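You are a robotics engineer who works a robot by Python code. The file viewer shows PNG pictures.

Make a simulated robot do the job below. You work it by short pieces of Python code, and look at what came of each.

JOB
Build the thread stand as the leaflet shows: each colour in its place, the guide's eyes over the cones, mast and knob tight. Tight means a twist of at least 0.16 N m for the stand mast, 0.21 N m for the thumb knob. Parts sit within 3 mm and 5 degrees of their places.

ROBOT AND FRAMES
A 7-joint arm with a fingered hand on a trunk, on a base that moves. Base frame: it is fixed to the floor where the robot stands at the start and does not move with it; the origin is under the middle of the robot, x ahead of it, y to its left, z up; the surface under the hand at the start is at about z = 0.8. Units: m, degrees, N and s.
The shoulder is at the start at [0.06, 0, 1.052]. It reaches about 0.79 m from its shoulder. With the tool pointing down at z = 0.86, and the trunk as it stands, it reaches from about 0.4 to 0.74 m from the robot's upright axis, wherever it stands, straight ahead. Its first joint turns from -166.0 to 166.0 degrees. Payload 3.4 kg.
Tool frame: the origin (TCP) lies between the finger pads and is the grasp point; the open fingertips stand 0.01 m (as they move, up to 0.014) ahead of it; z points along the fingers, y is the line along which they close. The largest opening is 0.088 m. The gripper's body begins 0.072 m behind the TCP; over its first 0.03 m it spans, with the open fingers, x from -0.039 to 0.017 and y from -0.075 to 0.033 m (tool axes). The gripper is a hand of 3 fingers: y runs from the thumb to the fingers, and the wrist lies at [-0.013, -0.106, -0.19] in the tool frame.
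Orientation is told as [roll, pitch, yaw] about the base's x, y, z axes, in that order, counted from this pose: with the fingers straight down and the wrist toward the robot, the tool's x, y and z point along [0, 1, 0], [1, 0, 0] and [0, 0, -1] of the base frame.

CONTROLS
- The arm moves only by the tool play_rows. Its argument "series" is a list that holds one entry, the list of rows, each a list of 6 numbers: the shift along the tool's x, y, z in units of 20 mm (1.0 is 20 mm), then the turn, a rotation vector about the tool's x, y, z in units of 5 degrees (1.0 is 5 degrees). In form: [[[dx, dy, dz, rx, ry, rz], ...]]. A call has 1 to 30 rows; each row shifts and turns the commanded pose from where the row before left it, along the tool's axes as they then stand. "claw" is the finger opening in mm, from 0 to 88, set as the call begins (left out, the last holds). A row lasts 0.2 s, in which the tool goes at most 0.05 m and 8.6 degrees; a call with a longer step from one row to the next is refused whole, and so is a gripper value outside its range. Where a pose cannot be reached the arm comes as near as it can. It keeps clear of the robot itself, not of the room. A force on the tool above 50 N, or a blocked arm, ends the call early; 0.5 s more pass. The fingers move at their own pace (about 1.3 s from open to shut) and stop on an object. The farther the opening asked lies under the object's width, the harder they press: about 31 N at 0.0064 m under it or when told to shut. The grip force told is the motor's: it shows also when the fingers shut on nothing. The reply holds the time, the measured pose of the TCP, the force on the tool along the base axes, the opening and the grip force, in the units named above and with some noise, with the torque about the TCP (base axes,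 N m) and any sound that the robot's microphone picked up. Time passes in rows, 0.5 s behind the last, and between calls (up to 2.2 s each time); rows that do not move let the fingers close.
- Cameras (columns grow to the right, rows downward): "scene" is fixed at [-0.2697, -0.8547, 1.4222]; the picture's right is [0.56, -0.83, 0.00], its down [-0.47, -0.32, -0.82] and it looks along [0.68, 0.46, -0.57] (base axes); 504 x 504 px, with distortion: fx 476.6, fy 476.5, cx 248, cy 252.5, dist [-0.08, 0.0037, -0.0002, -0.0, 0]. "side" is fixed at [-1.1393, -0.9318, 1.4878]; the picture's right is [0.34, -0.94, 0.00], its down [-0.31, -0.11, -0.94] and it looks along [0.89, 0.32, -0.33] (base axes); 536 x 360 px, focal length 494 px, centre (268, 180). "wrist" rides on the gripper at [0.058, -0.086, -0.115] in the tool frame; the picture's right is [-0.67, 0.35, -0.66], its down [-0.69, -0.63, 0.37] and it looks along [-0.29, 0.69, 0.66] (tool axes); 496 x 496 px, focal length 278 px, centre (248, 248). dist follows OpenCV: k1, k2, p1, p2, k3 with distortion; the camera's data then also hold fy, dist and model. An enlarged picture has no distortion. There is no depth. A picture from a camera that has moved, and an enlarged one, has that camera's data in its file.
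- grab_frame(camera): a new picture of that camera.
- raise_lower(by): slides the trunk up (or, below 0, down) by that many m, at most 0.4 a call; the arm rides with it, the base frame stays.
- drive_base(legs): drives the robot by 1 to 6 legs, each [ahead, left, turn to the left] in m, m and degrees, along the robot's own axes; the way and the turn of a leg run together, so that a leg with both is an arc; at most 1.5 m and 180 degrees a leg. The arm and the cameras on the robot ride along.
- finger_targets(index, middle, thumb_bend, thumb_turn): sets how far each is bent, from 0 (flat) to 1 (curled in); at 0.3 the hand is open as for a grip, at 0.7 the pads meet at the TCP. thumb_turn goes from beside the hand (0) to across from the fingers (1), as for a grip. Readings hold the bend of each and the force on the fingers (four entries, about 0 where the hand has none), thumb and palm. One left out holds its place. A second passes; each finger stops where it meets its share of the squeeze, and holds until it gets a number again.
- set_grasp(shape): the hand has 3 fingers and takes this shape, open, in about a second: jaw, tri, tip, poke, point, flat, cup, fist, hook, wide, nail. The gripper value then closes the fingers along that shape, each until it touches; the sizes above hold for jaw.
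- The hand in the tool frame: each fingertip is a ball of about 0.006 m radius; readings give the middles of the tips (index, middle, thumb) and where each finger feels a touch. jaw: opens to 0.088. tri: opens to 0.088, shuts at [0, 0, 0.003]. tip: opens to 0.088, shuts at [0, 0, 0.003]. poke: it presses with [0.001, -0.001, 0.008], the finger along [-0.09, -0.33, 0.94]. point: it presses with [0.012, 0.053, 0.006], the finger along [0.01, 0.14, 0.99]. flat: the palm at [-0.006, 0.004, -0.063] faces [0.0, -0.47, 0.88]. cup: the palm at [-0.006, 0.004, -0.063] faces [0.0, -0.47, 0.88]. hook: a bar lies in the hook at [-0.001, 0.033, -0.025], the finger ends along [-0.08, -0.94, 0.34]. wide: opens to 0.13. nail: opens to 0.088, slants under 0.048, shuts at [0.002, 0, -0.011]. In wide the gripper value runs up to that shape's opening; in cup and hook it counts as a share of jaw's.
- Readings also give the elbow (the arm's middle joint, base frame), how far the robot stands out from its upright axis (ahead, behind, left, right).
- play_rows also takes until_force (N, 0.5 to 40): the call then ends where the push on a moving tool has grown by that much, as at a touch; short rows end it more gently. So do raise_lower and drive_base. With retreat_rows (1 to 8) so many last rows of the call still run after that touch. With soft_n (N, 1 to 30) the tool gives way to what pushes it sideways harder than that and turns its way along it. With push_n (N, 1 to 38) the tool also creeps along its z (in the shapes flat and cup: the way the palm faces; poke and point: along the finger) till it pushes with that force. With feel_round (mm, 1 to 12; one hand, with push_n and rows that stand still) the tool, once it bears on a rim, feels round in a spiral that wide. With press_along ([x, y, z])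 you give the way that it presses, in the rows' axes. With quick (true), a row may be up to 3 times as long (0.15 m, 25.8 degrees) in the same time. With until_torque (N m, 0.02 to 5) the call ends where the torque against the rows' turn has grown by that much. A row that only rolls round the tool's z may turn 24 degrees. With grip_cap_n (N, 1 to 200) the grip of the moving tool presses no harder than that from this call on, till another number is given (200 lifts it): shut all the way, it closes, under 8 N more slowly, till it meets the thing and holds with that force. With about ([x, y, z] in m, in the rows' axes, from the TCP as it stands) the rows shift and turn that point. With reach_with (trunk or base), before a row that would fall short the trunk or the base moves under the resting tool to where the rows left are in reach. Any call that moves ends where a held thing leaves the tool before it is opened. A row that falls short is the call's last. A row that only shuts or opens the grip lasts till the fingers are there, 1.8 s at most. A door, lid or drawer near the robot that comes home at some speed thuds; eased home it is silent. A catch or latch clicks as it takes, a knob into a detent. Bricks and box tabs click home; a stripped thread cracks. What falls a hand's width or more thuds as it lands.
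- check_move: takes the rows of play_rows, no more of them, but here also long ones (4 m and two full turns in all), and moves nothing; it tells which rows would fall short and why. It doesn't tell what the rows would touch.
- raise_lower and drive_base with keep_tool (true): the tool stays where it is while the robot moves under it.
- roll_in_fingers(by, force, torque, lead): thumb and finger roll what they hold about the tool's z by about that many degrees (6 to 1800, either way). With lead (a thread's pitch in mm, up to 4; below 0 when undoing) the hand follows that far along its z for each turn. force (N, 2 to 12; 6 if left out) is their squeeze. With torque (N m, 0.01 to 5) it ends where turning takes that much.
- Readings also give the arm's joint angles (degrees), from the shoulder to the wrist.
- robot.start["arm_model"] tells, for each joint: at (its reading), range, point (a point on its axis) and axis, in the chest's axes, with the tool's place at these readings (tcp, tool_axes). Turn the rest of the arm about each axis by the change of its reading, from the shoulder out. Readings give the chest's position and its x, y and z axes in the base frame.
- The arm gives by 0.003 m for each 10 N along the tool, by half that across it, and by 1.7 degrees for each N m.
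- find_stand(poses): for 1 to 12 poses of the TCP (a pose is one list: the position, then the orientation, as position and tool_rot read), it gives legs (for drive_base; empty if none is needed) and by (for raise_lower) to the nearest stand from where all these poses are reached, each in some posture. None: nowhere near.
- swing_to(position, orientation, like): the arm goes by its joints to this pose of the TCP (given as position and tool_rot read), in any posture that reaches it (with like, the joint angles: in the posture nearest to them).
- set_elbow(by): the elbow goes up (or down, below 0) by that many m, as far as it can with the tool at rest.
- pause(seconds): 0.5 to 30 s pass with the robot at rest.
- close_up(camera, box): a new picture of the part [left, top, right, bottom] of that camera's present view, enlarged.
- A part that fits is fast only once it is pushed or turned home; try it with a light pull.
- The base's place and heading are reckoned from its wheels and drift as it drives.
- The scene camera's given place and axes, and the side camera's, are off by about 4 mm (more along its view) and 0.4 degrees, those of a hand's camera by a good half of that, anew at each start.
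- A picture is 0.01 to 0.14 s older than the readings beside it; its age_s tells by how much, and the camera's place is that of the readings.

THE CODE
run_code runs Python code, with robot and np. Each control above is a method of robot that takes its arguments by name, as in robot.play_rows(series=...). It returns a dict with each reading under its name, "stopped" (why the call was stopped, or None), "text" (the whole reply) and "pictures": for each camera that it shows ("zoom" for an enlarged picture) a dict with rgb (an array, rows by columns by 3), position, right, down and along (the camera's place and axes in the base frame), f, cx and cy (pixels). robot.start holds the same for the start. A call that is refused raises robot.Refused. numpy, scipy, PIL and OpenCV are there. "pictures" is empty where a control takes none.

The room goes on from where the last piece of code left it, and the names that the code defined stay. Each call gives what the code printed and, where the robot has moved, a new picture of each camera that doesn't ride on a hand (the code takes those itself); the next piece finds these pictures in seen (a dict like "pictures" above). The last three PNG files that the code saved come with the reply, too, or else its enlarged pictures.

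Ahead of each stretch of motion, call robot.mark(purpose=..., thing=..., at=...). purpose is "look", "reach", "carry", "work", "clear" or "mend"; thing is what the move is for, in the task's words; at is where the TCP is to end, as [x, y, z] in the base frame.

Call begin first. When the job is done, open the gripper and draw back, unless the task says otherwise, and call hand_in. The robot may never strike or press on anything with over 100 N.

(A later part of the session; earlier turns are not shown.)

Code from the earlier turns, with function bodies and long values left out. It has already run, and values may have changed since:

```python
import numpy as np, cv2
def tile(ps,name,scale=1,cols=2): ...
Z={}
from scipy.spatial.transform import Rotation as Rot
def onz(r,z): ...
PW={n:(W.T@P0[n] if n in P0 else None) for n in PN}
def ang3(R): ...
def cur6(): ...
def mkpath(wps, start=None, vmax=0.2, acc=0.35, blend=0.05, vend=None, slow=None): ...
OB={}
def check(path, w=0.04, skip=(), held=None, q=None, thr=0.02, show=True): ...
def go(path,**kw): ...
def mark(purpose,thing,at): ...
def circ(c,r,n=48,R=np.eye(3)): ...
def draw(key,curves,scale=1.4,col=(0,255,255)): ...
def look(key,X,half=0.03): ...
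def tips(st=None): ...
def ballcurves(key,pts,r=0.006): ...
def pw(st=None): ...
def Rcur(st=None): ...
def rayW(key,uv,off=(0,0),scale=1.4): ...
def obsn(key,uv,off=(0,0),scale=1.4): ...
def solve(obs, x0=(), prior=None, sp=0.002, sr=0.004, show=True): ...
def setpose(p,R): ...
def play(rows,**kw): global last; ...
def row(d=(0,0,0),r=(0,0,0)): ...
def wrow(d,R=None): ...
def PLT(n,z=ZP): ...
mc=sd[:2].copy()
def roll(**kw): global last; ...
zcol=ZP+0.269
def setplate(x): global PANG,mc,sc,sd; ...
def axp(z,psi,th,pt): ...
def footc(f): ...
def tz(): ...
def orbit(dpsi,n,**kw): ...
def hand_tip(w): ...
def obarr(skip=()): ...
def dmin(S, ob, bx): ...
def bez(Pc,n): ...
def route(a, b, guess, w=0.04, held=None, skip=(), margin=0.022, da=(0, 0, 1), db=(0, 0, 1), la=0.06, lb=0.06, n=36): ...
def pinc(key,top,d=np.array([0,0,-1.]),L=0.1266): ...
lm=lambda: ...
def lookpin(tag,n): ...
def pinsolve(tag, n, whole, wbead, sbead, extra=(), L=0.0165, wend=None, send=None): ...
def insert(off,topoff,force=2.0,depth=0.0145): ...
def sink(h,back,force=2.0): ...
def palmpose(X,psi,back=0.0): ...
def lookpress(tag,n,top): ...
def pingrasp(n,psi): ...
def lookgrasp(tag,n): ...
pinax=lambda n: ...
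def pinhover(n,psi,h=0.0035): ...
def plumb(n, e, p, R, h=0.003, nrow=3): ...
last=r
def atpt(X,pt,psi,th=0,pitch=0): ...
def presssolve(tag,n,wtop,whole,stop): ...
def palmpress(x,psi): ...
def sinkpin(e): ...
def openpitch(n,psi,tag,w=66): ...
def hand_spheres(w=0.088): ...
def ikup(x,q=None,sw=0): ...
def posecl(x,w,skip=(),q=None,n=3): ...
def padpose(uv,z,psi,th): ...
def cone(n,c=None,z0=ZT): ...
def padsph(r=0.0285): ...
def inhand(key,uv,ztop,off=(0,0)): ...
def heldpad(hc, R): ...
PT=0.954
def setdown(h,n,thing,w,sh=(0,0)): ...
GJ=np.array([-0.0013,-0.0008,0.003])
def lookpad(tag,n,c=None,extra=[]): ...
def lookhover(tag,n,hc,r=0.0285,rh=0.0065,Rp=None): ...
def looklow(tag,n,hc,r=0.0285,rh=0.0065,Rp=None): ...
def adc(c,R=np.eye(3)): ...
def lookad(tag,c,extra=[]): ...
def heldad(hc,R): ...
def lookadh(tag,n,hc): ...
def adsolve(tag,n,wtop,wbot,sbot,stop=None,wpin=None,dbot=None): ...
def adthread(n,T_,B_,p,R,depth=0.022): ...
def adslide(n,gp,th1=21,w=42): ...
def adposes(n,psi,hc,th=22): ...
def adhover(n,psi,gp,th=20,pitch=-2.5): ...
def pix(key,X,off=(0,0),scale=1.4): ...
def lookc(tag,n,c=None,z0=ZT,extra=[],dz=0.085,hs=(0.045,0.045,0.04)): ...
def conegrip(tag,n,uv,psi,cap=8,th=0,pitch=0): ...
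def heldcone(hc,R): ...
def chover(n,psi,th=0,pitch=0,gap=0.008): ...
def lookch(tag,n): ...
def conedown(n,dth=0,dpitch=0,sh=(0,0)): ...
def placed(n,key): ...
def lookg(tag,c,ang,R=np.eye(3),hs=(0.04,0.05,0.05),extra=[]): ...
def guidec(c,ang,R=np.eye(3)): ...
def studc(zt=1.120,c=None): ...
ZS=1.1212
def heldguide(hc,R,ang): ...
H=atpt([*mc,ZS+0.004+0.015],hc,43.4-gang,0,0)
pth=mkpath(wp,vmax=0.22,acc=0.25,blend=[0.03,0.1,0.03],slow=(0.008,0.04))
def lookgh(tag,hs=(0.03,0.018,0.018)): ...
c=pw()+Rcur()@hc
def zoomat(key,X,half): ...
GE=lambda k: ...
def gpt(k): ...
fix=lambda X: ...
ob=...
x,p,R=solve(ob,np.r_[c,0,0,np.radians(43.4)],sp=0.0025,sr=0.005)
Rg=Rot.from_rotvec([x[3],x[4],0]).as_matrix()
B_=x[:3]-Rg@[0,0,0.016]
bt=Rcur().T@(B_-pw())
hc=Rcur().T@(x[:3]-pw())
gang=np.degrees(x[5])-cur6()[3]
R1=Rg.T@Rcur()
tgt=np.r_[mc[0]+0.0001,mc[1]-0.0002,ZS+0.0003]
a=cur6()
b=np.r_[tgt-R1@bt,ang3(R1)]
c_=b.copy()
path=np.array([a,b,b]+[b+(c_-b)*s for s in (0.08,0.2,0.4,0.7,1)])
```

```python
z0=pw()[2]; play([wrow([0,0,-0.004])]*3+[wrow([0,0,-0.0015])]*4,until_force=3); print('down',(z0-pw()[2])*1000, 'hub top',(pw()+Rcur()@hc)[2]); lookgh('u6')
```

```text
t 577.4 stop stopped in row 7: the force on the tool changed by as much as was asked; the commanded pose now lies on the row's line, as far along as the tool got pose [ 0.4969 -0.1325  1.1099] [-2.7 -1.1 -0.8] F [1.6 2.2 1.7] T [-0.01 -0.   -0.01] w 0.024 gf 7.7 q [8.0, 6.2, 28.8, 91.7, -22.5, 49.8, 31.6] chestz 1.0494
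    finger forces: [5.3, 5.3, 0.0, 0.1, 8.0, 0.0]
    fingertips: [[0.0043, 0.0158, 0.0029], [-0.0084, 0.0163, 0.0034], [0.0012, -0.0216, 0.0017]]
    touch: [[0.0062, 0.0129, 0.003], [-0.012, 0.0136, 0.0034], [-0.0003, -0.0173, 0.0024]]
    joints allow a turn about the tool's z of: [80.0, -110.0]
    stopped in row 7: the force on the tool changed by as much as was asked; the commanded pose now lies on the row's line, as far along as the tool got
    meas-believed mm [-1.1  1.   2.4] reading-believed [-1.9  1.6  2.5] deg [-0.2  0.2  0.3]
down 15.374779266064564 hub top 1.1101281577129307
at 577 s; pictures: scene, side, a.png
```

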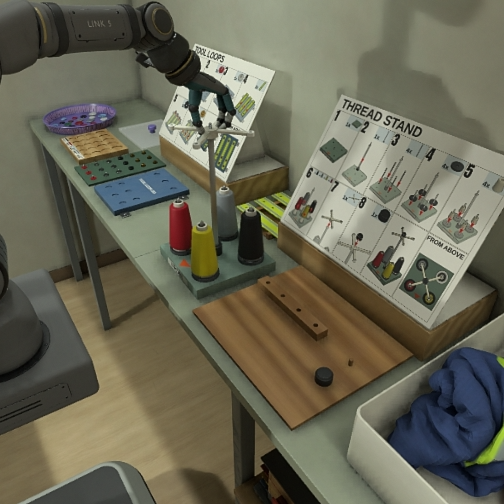

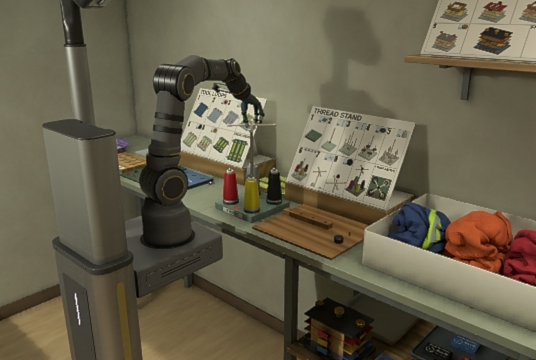

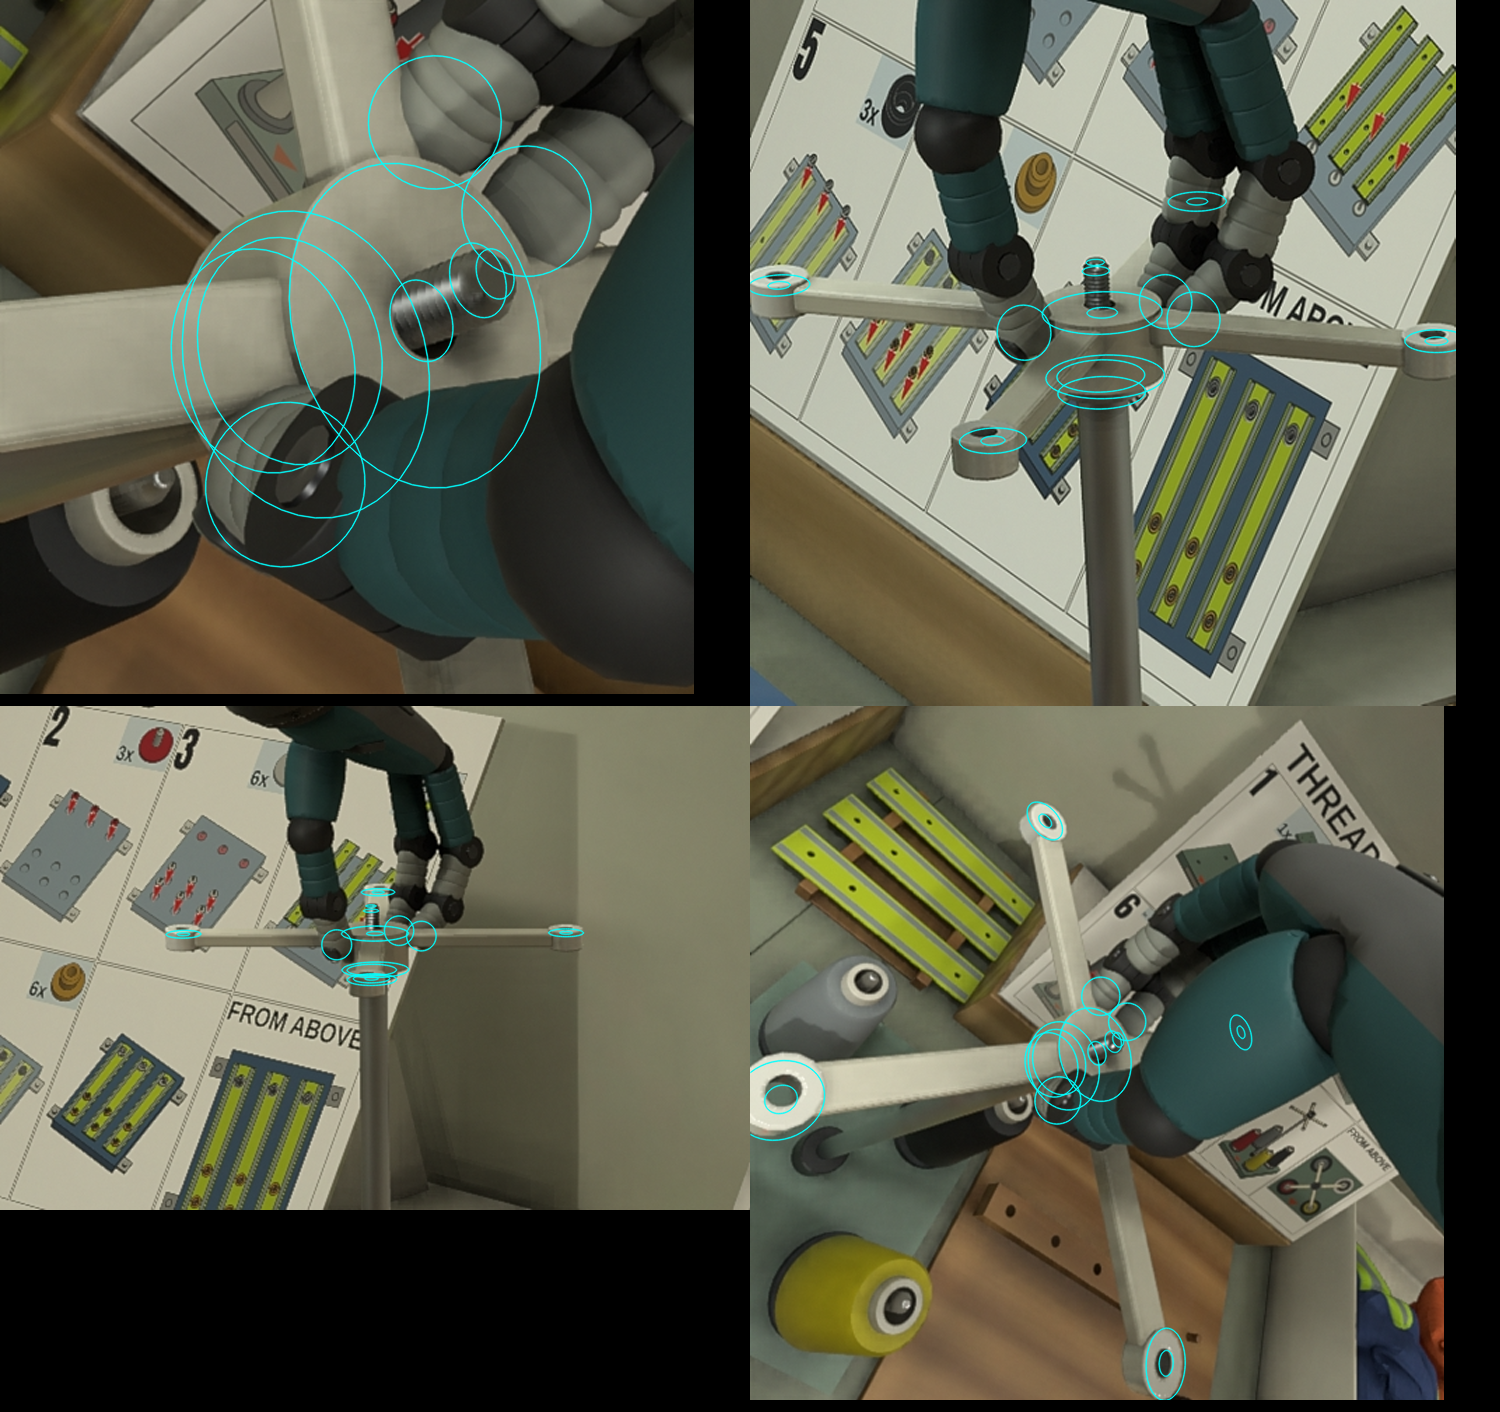

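```python
def gsolve(ob,z=1.111):
    x,p,R=solve(ob,np.r_[mc,z,0,0,np.radians(43.4)],sp=0.0025,sr=0.005)
    print('hub',np.round((x[:3]-np.r_[mc,0])*1000,1),'tilt',np.round(np.degrees(x[3:5]),2),'ang',round(np.degrees(x[5]),2)); return x,p,R
ob=[(obsn('s_u6',(984,432),(750,0)),gpt(2),3e-4),(obsn('s_u6',(776,276),(750,0)),gpt(1),4e-4),(obsn('s_u6',(1433,335),(750,0)),gpt(3),3e-4),
    (obsn('d_u6',(181,929),(0,706)),gpt(1),7e-4),(obsn('d_u6',(566,928),(0,706)),gpt(3),7e-4),
    (obsn('w_u6',(426,317)),gpt(None),3e-4),(obsn('w2_u6',(1048,820),(750,706)),gpt(0),5e-4),(obsn('w2_u6',(783,1090),(750,706)),gpt(1),4e-4),(obsn('w2_u6',(1166,1364),(750,706)),gpt(2),4e-4),
    (obsn('w2_u6',(903,1305),(750,706)),fix([*PW['FR'][:2],PT]),8e-4),(obsn('w2_u6',(874,980),(750,706)),fix([*PW['BL'][:2],PT]),8e-4),(obsn('w_u6',(160,481)),fix([*PW['BR'][:2],PT]),8e-4)]
x,p,R=gsolve(ob)
ps=[]
for n in ('FL','FR','BL','BR'):
    X=np.r_[PW[n][:2],PT]; look('s_p'+n,X,0.01)
    Zp=Z['s_p'+n]; im=draw('s_p'+n,[circ(X,0.0018),circ(X-[0,0,0.0085],0.0095),circ(X-[0,0,0.0085],0.007)])['rgb']; u=pix('s_p'+n,X).astype(int)
    ps.append({'rgb':cv2.resize(im[u[1]-60:u[1]+110,u[0]-85:u[0]+85],None,fx=3,fy=3,interpolation=cv2.INTER_CUBIC)})
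tile(ps,'a.png')
```

```text
hand err mm [-0.9  0.6  1.5] deg [ 0.24 -0.14  0.14] res [ 0.2 -0.   0.2 -0.1 -0.2 -0.1  0.3  0.  -0.7  0.4 -0.  -0.1  0.2  0.4  0.   0.1 -0.1  0.   1.2  0.6 -0.9 -2.1  0.   0.5]
hub [  -0.4   -1.4 1112. ] tilt [0.07 0.  ] ang 42.66
at 577 s; pictures: a.png
```

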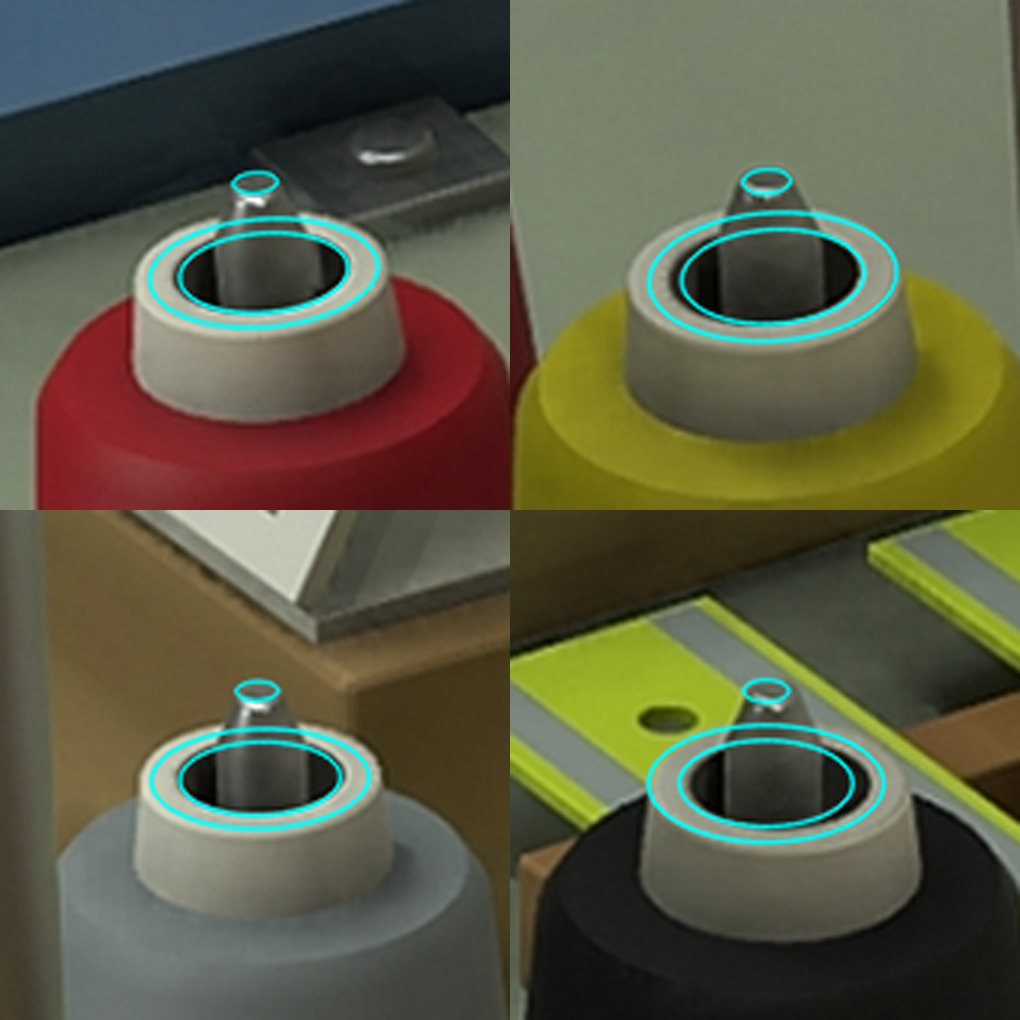

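```python
setpose(p,R); a=cur6(); hc=Rcur().T@(x[:3]-pw())
b=atpt([x[0]+0.0002,x[1]+0.0011,x[2]],hc,a[3]+1.1,a[4],a[5])
mark('work','guide',b); go(np.array([a,(a+b)/2,b]))
mark('clear','guide',b); play([row()],claw=44)
hc=Rcur().T@(np.r_[mc,1.1115]-pw()); gang=43.6-cur6()[3]; lookgh('u7')
```

```text
t 578.0 stop None pose [ 0.4962 -0.1307  1.1115] [-1.4 -0.9 -0.9] F [-0.3  1.1  2.2] T [ 0.01 -0.02 -0.01] w 0.0234 gf 8.1 q [8.1, 6.3, 28.9, 91.5, -21.9, 49.6, 30.3] chestz 1.0494
    finger forces: [5.6, 4.7, 0.1, 0.1, 8.6, 0.1]
    fingertips: [[0.0043, 0.0158, 0.0029], [-0.0084, 0.0163, 0.0034], [0.0001, -0.021, 0.0033]]
    touch: [[0.0075, 0.0127, 0.003], [-0.0115, 0.0128, 0.0028], [0.0001, -0.0169, 0.0027]]
    joints allow a turn about the tool's z of: [90.0, -110.0]
    meas-believed mm [-2.   0.9  1.1] reading-believed [-1.   0.2  1.1] deg [-0.3 -0.   0.6]
t 579.3 stop None pose [ 0.4962 -0.1307  1.1115] [-1.4 -0.9 -0.9] F [ 0.8 -1.   0.8] T [ 0.03  0.02 -0.02] w 0.0434 gf 0.1 q [8.1, 6.3, 28.9, 91.5, -21.9, 49.4, 30.3] chestz 1.0494
    mean force: [0.04, 0.24, 0.84]
    finger forces: [0.0, 0.0, 0.0, 0.0, 0.0, 0.0]
    fingertips: [[0.0046, 0.0283, 0.0028], [-0.0086, 0.028, 0.0033], [0.0, -0.029, 0.0026]]
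    joints allow a turn about the tool's z of: [90.0, -110.0]
    meas-believed mm [-1.5  1.2  1. ] reading-believed [-0.2  0.7  0.4] deg [-0.3  0.1  0.5]
at 579 s; pictures: scene, side, a.png
```

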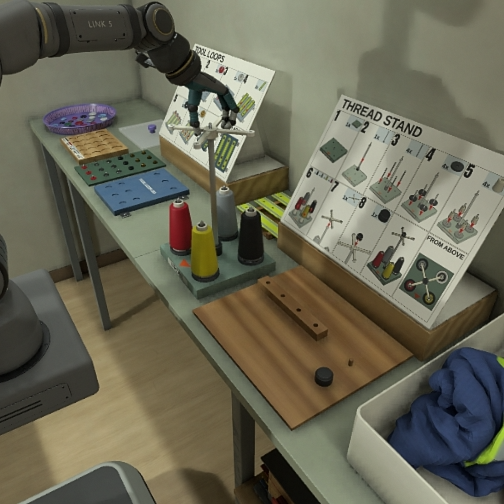

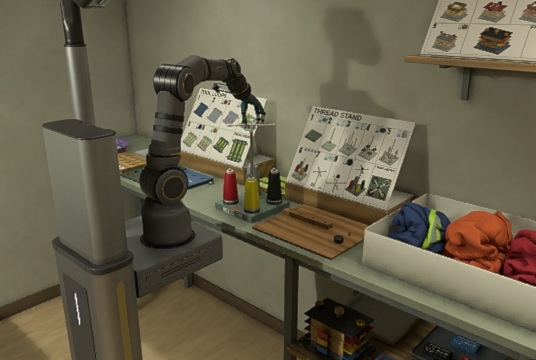

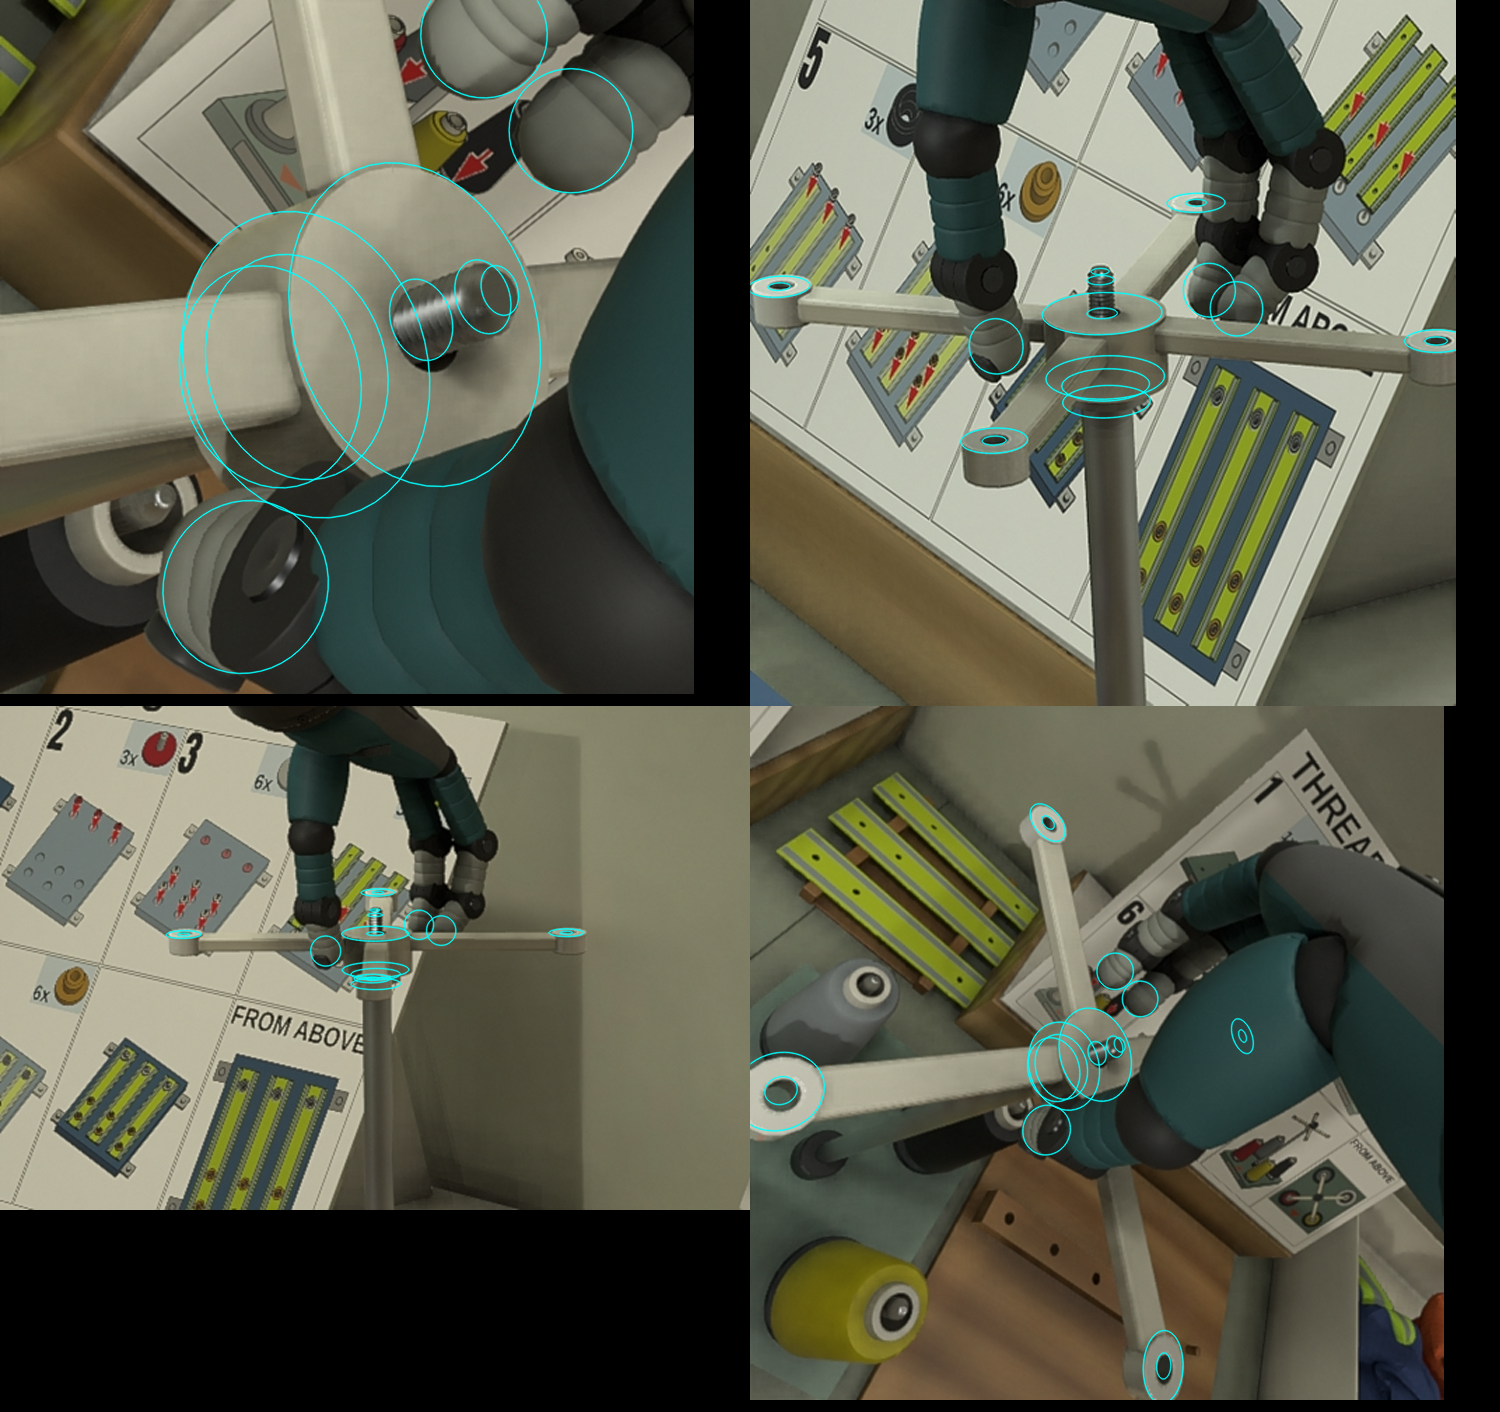

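```python
ZH=1.1115
OB['ghub']=(*mc,ZH-0.016,ZH,0.0135,0.0135)
for k in range(4):
    t=np.radians(43.6+90*k)
    for r in (0.02,0.03,0.04,0.05,0.06,0.069,0.0775): OB[f'g{k}_{r}']=(mc[0]+r*np.cos(t),mc[1]+r*np.sin(t),ZH-0.008,ZH-(0.001 if r<0.07 else 0),0.0055 if r<0.07 else 0.007,0.0055 if r<0.07 else 0.007)
KN=PW['knob']
def knobc(c,R=np.eye(3)): # c: top centre
    return [circ(c,0.0115,R=R),circ(c-R@[0,0,0.004],0.015,R=R),circ(c-R@[0,0,0.018],0.015,R=R)]
for k in 'sd': look(k+'_n0',KN-[0,0,0.008],0.02)
tile([draw(k+'_n0',knobc(KN)) for k in 'sd']+[draw(k+'_n0',[]) for k in 'sd'],'a.png')
for psi in range(-45,61,15):
    x_=atpt([*KN[:2],0.818],GJ,psi,0,0); q_,c=ikup(x_); print(psi,posecl(x_,0.05,skip=('knob','tray','table'),q=q_),np.round(q_))
for psi in range(-90,106,15):
    x_=atpt([*mc,1.125],GJ,psi,0,0); q_,c=ikup(x_); print(psi,np.round(q_),round(c,4))
```

```text
-45 [('peg', 25), ('bin', 63), ('holder', 72)] [ 30.  38.  -0. 104. -78.   9.  90.]
-30 [('peg', 16), ('bin', 69), ('holder', 75)] [ 34.  38.  -0. 104.  68.   3. -71.]
-15 [('peg', 11), ('holder', 66), ('bin', 73)] [ 38.  39.  -0. 102.  72.  14. -90.]
0 [('peg', 12), ('holder', 56), ('bin', 60)] [ 41.  42.   0.  97.  65.  26. -97.]
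15 [('peg', 9), ('holder', 48), ('bin', 49)] [  43.   46.    0.   89.   57.   38. -102.]
30 [('peg', 12), ('bin', 37), ('holder', 41)] [  44.   51.    0.   80.   50.   49. -107.]
45 [('peg', 20), ('bin', 28), ('holder', 39)] [  44.   56.    0.   70.   43.   61. -113.]
60 [('bin', 23), ('peg', 30), ('holder', 39)] [  43.   63.    0.   57.   38.   74. -119.]
-90 [-31.  43.  -9.  34. -31. 115. 103.] 0.003
-75 [-28.  32.  -0.  52. -37. 102.  97.] 0.0
-60 [-28.  24.  -0.  65. -37.  90.  87.] 0.0
-45 [-27.  17.  -0.  74. -36.  78.  76.] 0.0
-30 [-25.  11.  -0.  82. -32.  67.  62.] 0.0
-15 [-22.   7.  -0.  87. -25.  58.  45.] 0.0
0 [-18.   5.  -1.  89. -14.  51.  23.] 0.0
15 [-14.   5.  -1.  90.   1.  49.  -2.] 0.0
30 [-10.   6.  -0.  87.  16.  52. -27.] 0.0
45 [ -6.  10.  -0.  83.  26.  59. -47.] 0.0
60 [ -4.  16.  -0.  76.  32.  69. -63.] 0.0
75 [ -3.  22.  -0.  67.  36.  80. -75.] 0.0
90 [ -2.  30.  -0.  55.  37.  93. -85.] 0.0
105 [ -3.  41.  -0.  38.  38. 106. -93.] 0.0
at 579 s; pictures: a.png
```

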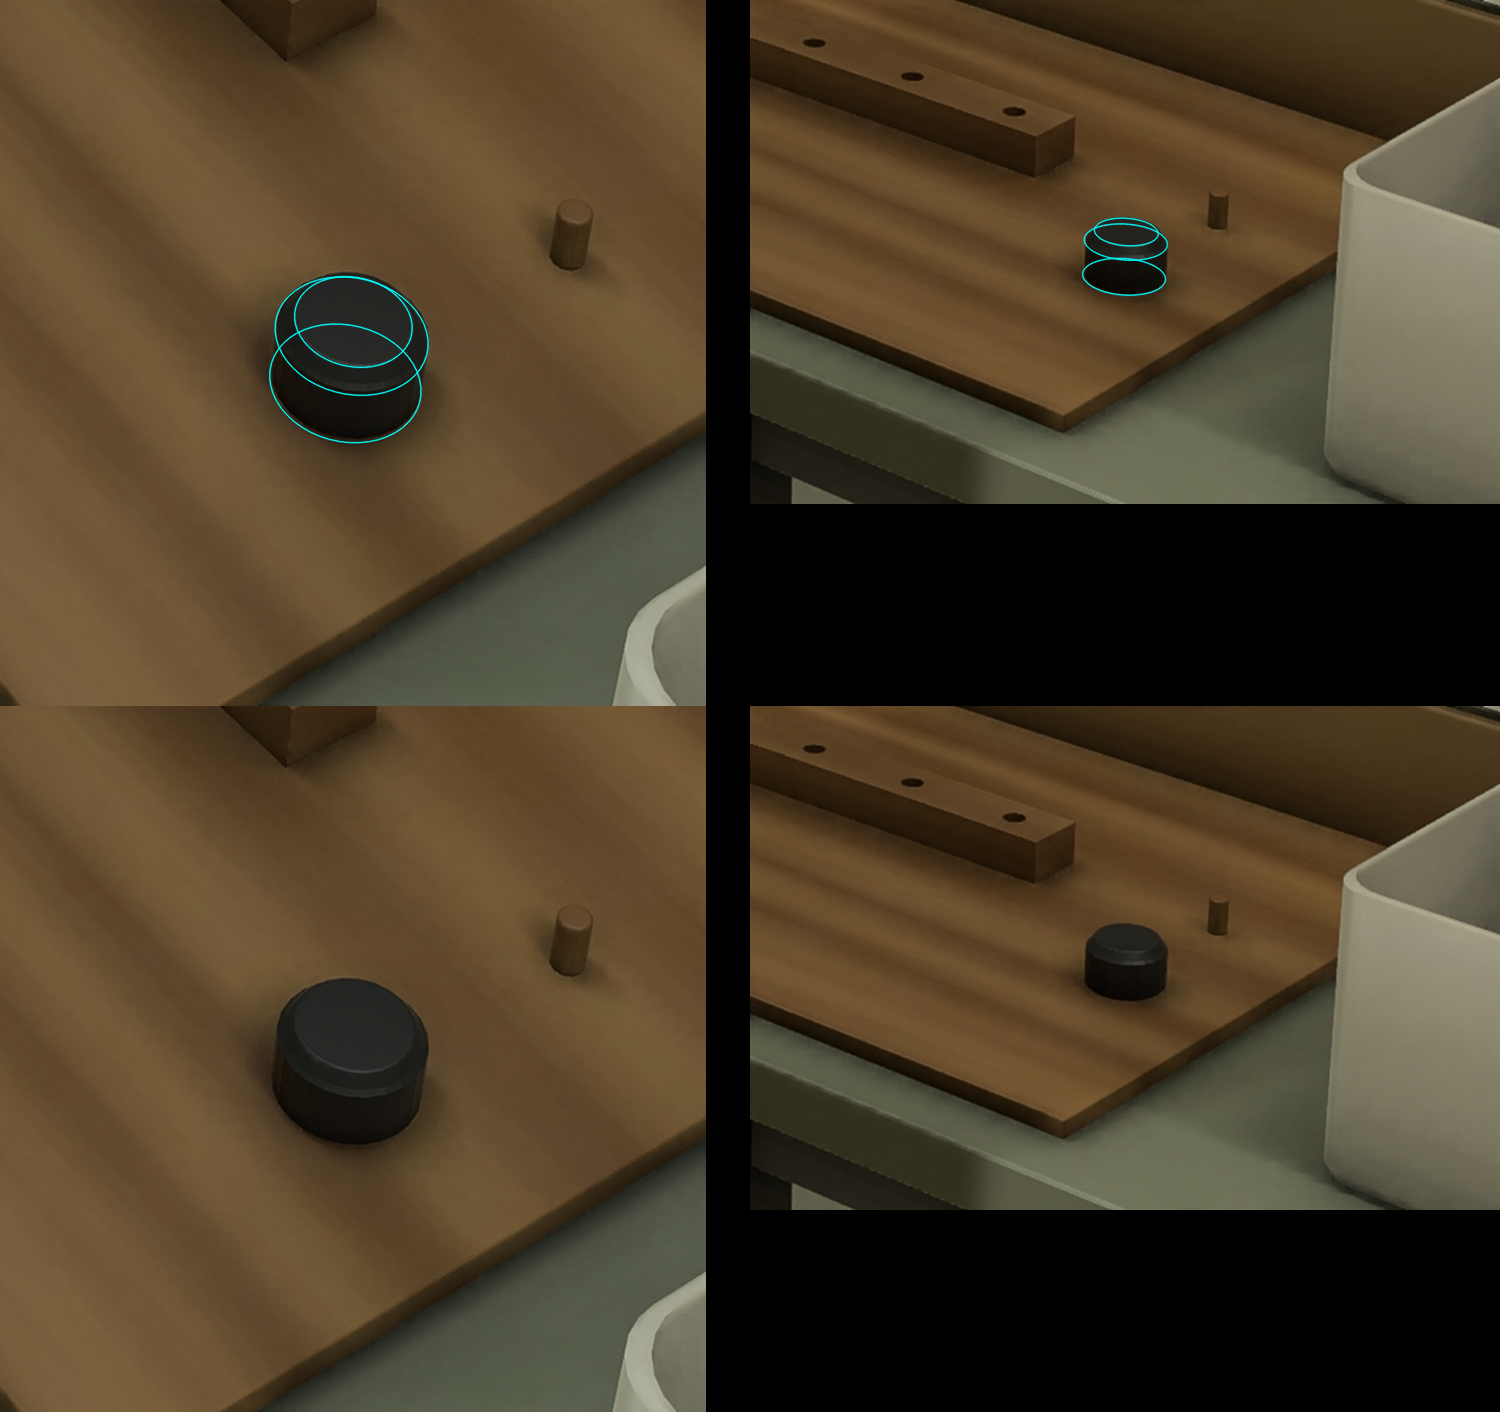

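```python
PK=atpt([*KN[:2],0.8178],GJ,36,0,0); hov=PK.copy(); hov[2]=0.845
a=cur6()
wp=route(a,hov,[[0.49,-0.2,1.18,8,0],[0.475,-0.48,1.05,28,0]],w=0.046,skip=('tray','table'),margin=0.025,la=0.055,lb=0.07)
pth=mkpath(wp,vmax=0.24,acc=0.35,blend=0.01); q=check(pth,w=0.046,skip=('tray','table'),thr=0.024); print(np.round(pth,3))
```

```text
route len, slack [ 0.535 -0.001]
rows 16 ikerr 0.0 qend [  52   50   13   77   35   52 -102] margin 42.0 {'g3_0.03': (5, 0), 'g1_0.02': (6, 0), 'ghub': (6, 0), 'g0_0.03': (7, 0), 'g3_0.02': (7, 0), 'g3_0.04': (7, 1), 'g2_0.02': (7, 0), 'g0_0.02': (7, 0), 'g2_0.03': (9, 1), 'g1_0.03': (9, 0), 'g0_0.04': (11, 0), 'g3_0.05': (13, 1), 'g2_0.04': (13, 1), 'knob': (14, 15), 'g1_0.04': (15, 0), 'mtop': (15, 0), 'g2_0.05': (16, 2), 'mcol': (17, 0), 'g3_0.06': (17, 2), 'g0_0.05': (18, 0), 'g2_0.06': (18, 3), 'g2_0.069': (19, 3), 'g2_0.0775': (20, 3), 'g3_0.069': (21, 3), 'mast': (22, 0), 'g3_0.0775': (22, 3), 'g1_0.05': (23, 0)}
[[ 0.496 -0.131  1.111 -1.441 -0.89  -0.883]
 [ 0.496 -0.133  1.117 -1.363 -0.881 -0.88 ]
 [ 0.495 -0.144  1.131 -0.851 -0.83  -0.862]
 [ 0.491 -0.171  1.137  0.621 -0.713 -0.814]
 [ 0.487 -0.209  1.13   3.243 -0.562 -0.737]
 [ 0.484 -0.247  1.111  6.441 -0.432 -0.649]
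 [ 0.482 -0.28   1.086  9.814 -0.336 -0.564]
 [ 0.48  -0.311  1.058 13.278 -0.264 -0.48 ]
 [ 0.479 -0.341  1.029 16.796 -0.21  -0.399]
 [ 0.478 -0.37   1.    20.337 -0.168 -0.32 ]
 [ 0.477 -0.4    0.97  23.868 -0.134 -0.245]
 [ 0.475 -0.431  0.942 27.338 -0.102 -0.172]
 [ 0.473 -0.463  0.915 30.67  -0.07  -0.105]
 [ 0.471 -0.493  0.889 33.552 -0.037 -0.048]
 [ 0.47  -0.514  0.867 35.282 -0.012 -0.014]
 [ 0.469 -0.521  0.851 35.888 -0.002 -0.002]
 [ 0.469 -0.523  0.845 36.     0.     0.   ]]
at 579 s; pictures: none, as the robot has not moved
```

```python
wp=[[a[0],a[1],1.165,a[3],0,0],[0.488,-0.27,1.155,8,0,0],[hov[0],hov[1]+0.008,0.93,33,0,0],hov]
pth=mkpath(wp,vmax=0.24,acc=0.35,blend=[0.03,0.08,0.06]); q=check(pth,w=0.046,skip=('tray','table'),thr=0.016); print(np.round(pth,3))
mark('reach','thumb knob',PK); go(pth,claw=48)
def lookn(tag,c,R=np.eye(3),extra=[],hs=(0.032,0.02,0.02)):
    for k,h in zip('wsd',hs): look(k+'_'+tag,c-[0,0,0.01],h)
    tile([draw(k+'_'+tag,knobc(c,R)+extra+ballcurves(k+'_'+tag,tips())) for k in 'wsd'],'a.png')
lookn('n1',KN)
```

```text
rows 18 ikerr 0.0 qend [  54   51   15   77   33   52 -101] margin 50.0 {'g1_0.02': (5, 0), 'g3_0.03': (5, 0), 'g0_0.03': (6, 0), 'ghub': (6, 0), 'g3_0.02': (7, 0), 'g0_0.02': (7, 0), 'g2_0.02': (8, 0), 'g1_0.03': (8, 0), 'g3_0.04': (9, 0), 'g0_0.04': (10, 0), 'g2_0.03': (11, 0), 'knob': (14, 17), 'g1_0.04': (15, 0), 'mtop': (15, 0), 'g3_0.05': (16, 0)}
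[[ 0.496 -0.131  1.111 -1.441 -0.89  -0.883]
 [ 0.496 -0.131  1.118 -1.441 -0.783 -0.776]
 [ 0.496 -0.131  1.137 -1.436 -0.461 -0.457]
 [ 0.496 -0.138  1.157 -0.954 -0.122 -0.121]
 [ 0.495 -0.157  1.163  0.374 -0.001 -0.001]
 [ 0.493 -0.19   1.161  2.551  0.     0.   ]
 [ 0.49  -0.232  1.155  5.5    0.     0.   ]
 [ 0.488 -0.272  1.141  8.722  0.     0.   ]
 [ 0.485 -0.309  1.118 12.014  0.     0.   ]
 [ 0.483 -0.341  1.09  15.271  0.     0.   ]
 [ 0.48  -0.373  1.06  18.519  0.     0.   ]
 [ 0.478 -0.405  1.031 21.767  0.     0.   ]
 [ 0.475 -0.437  1.002 25.014  0.     0.   ]
 [ 0.473 -0.469  0.973 28.262  0.     0.   ]
 [ 0.471 -0.497  0.94  31.365  0.     0.   ]
 [ 0.469 -0.515  0.902 33.784  0.     0.   ]
 [ 0.469 -0.521  0.87  35.101  0.     0.   ]
 [ 0.469 -0.522  0.851 35.775  0.     0.   ]
 [ 0.469 -0.523  0.845 36.     0.     0.   ]]
t 584.0 stop None pose [ 0.4692 -0.523   0.845 ] [36.  0.  0.] F [ 0.1 -0.9  0.1] T [-0.03  0.04 -0.01] w 0.0487 gf 0.1 q [50.9, 50.5, 10.7, 76.5, 36.1, 53.2, -102.2] chestz 1.0496
    finger forces: [0.0, 0.1, 0.1, 0.1, 0.1, 0.1]
    fingertips: [[0.005, 0.0286, 0.0026], [-0.0088, 0.0303, 0.0031], [0.0002, -0.0311, 0.0022]]
    joints allow a turn about the tool's z of: [190.0, -40.0]
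    meas-believed mm [-0.5  2.8 -0.9] reading-believed [-1.2  2.5 -1.2] deg [-0.2  0.6  0.1]
at 584 s; pictures: scene, side, a.png
```

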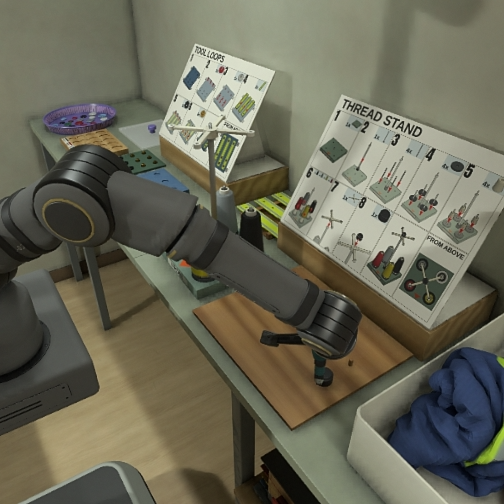

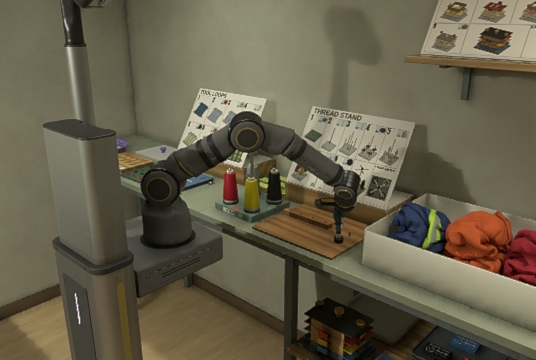

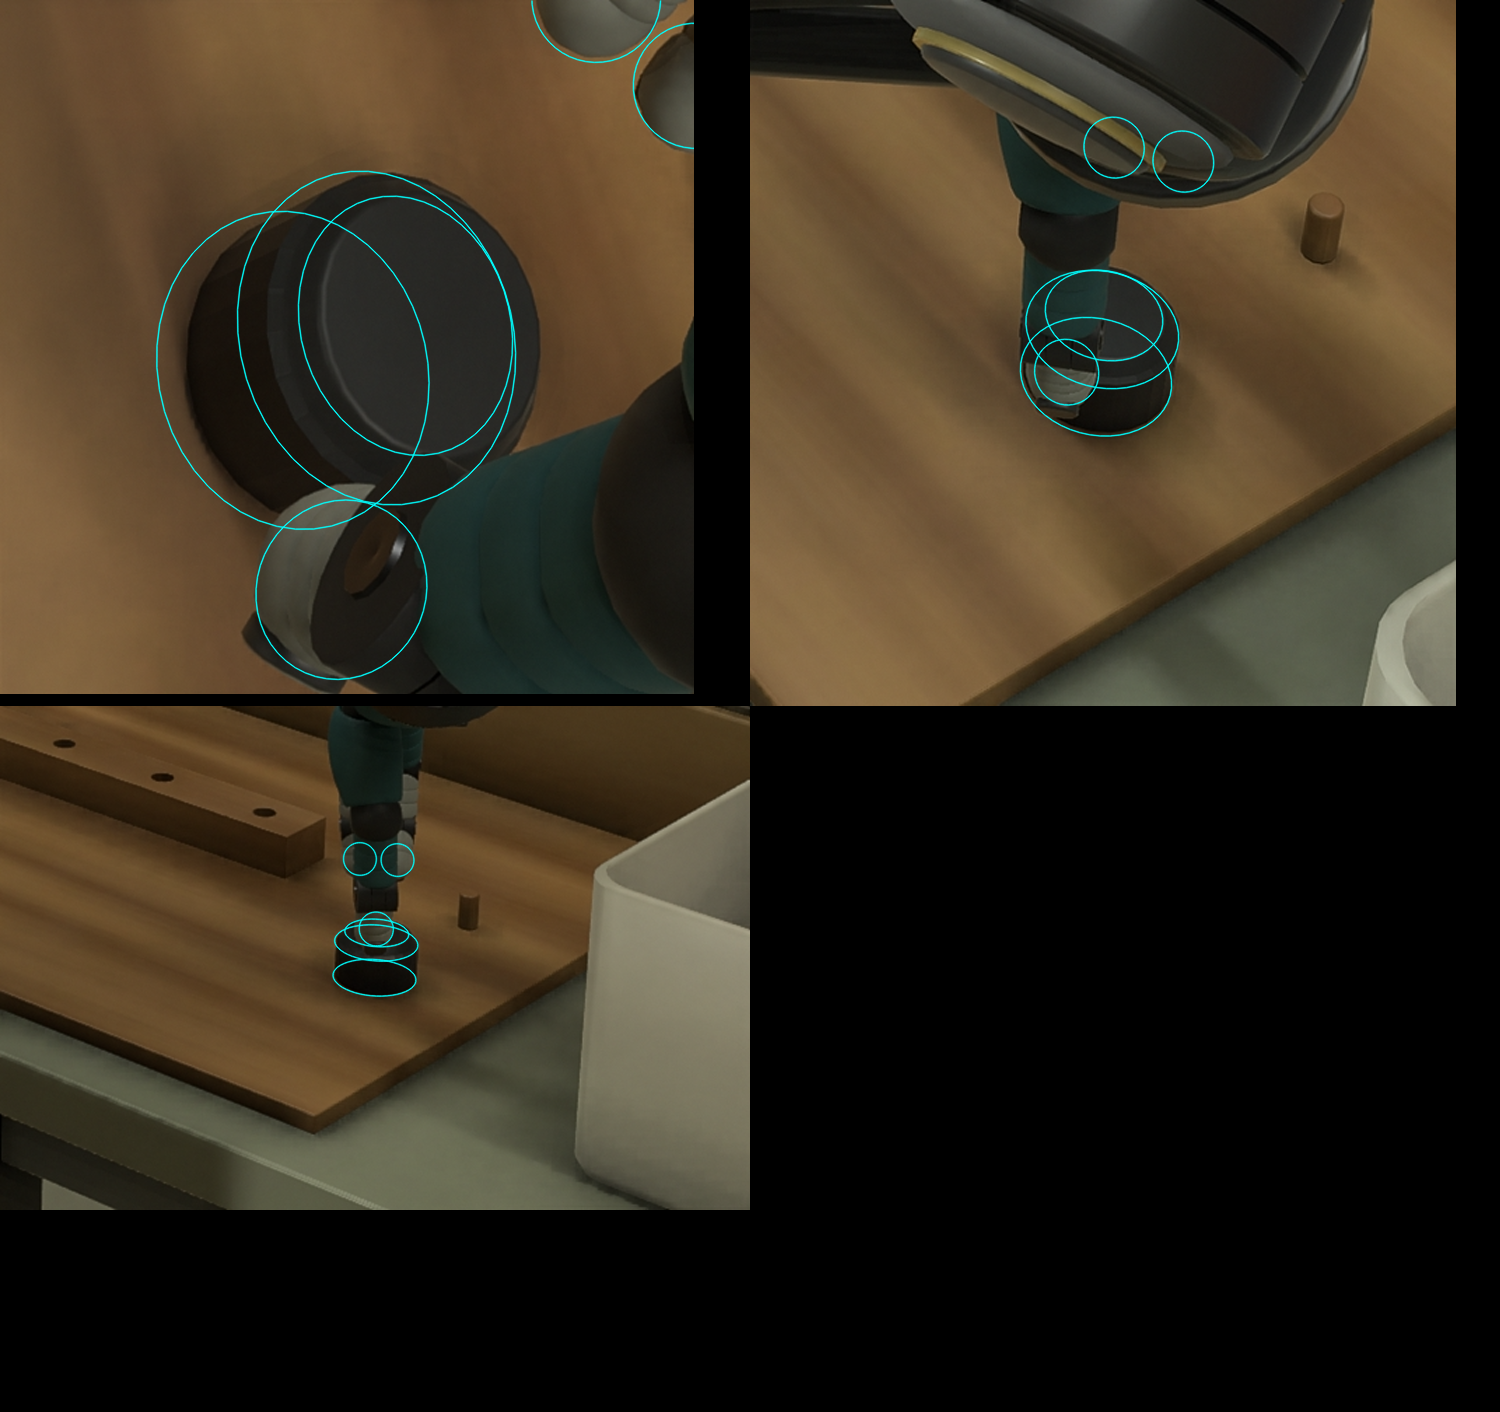

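```python
setpose(pw()+[0,0,-0.0012],Rcur()); Z['w_n1']['st']=dict(last)
off=pix('w_n1',KN); X=onz(rayW('w_n1',np.array([431,330])+[-1,-1]),KN[2]); d=X-KN; d[2]=0; print(off,d)
setpose(pw()-0.8*d,Rcur())
PK=atpt([*KN[:2],0.818],GJ,36,0,0); mid=PK.copy(); mid[2]+=0.014
go(mkpath([mid,PK],vmax=0.06,acc=0.2,blend=0.005))
play([row()],claw=0,grip_cap_n=7)
lookn('n2',KN)
```

```text
[418.0266 319.3799] [ 0.0009 -0.0011  0.    ]
t 585.3 stop None pose [ 0.4692 -0.523   0.821 ] [36.  0.  0.] F [ 0.7 -0.5 -0.2] T [ 0.01  0.01 -0.01] w 0.0487 gf 0.0 q [51.2, 53.4, 11.1, 76.1, 36.4, 51.3, -103.9] chestz 1.0496
    finger forces: [0.1, 0.1, 0.0, 0.0, 0.0, 0.0]
    fingertips: [[0.005, 0.0286, 0.0026], [-0.0088, 0.0303, 0.0031], [0.0002, -0.0311, 0.0022]]
    joints allow a turn about the tool's z of: [190.0, -40.0]
    meas-believed mm [-1.9 -0.   0.9] reading-believed [-1.4  0.7  1.2] deg [-0.3  0.5  0. ]
t 587.2 stop None pose [ 0.4692 -0.523   0.821 ] [36.  0.  0.] F [ 0.4  0.5 -0.3] T [-0.01  0.01  0.04] w 0.0208 gf 6.9 q [51.2, 53.4, 11.1, 76.1, 36.4, 51.2, -103.9] chestz 1.0496
    mean force: [-0.02, 0.07, 0.17]
    finger forces: [3.6, 2.5, 0.0, 0.0, 6.7, 0.0]
    fingertips: [[0.0051, 0.0155, 0.0043], [-0.0104, 0.0155, 0.0028], [-0.0007, -0.0192, 0.0015]]
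    touch: [[0.0035, 0.0109, 0.0038], [-0.0095, 0.0124, 0.0034], [-0.001, -0.0141, 0.0033]]
    joints allow a turn about the tool's z of: [190.0, -40.0]
    meas-believed mm [-1.8  0.1  0.9] reading-believed [-1.3  0.7  1.1] deg [-0.3  0.5  0. ]
at 587 s; pictures: scene, side, a.png
```

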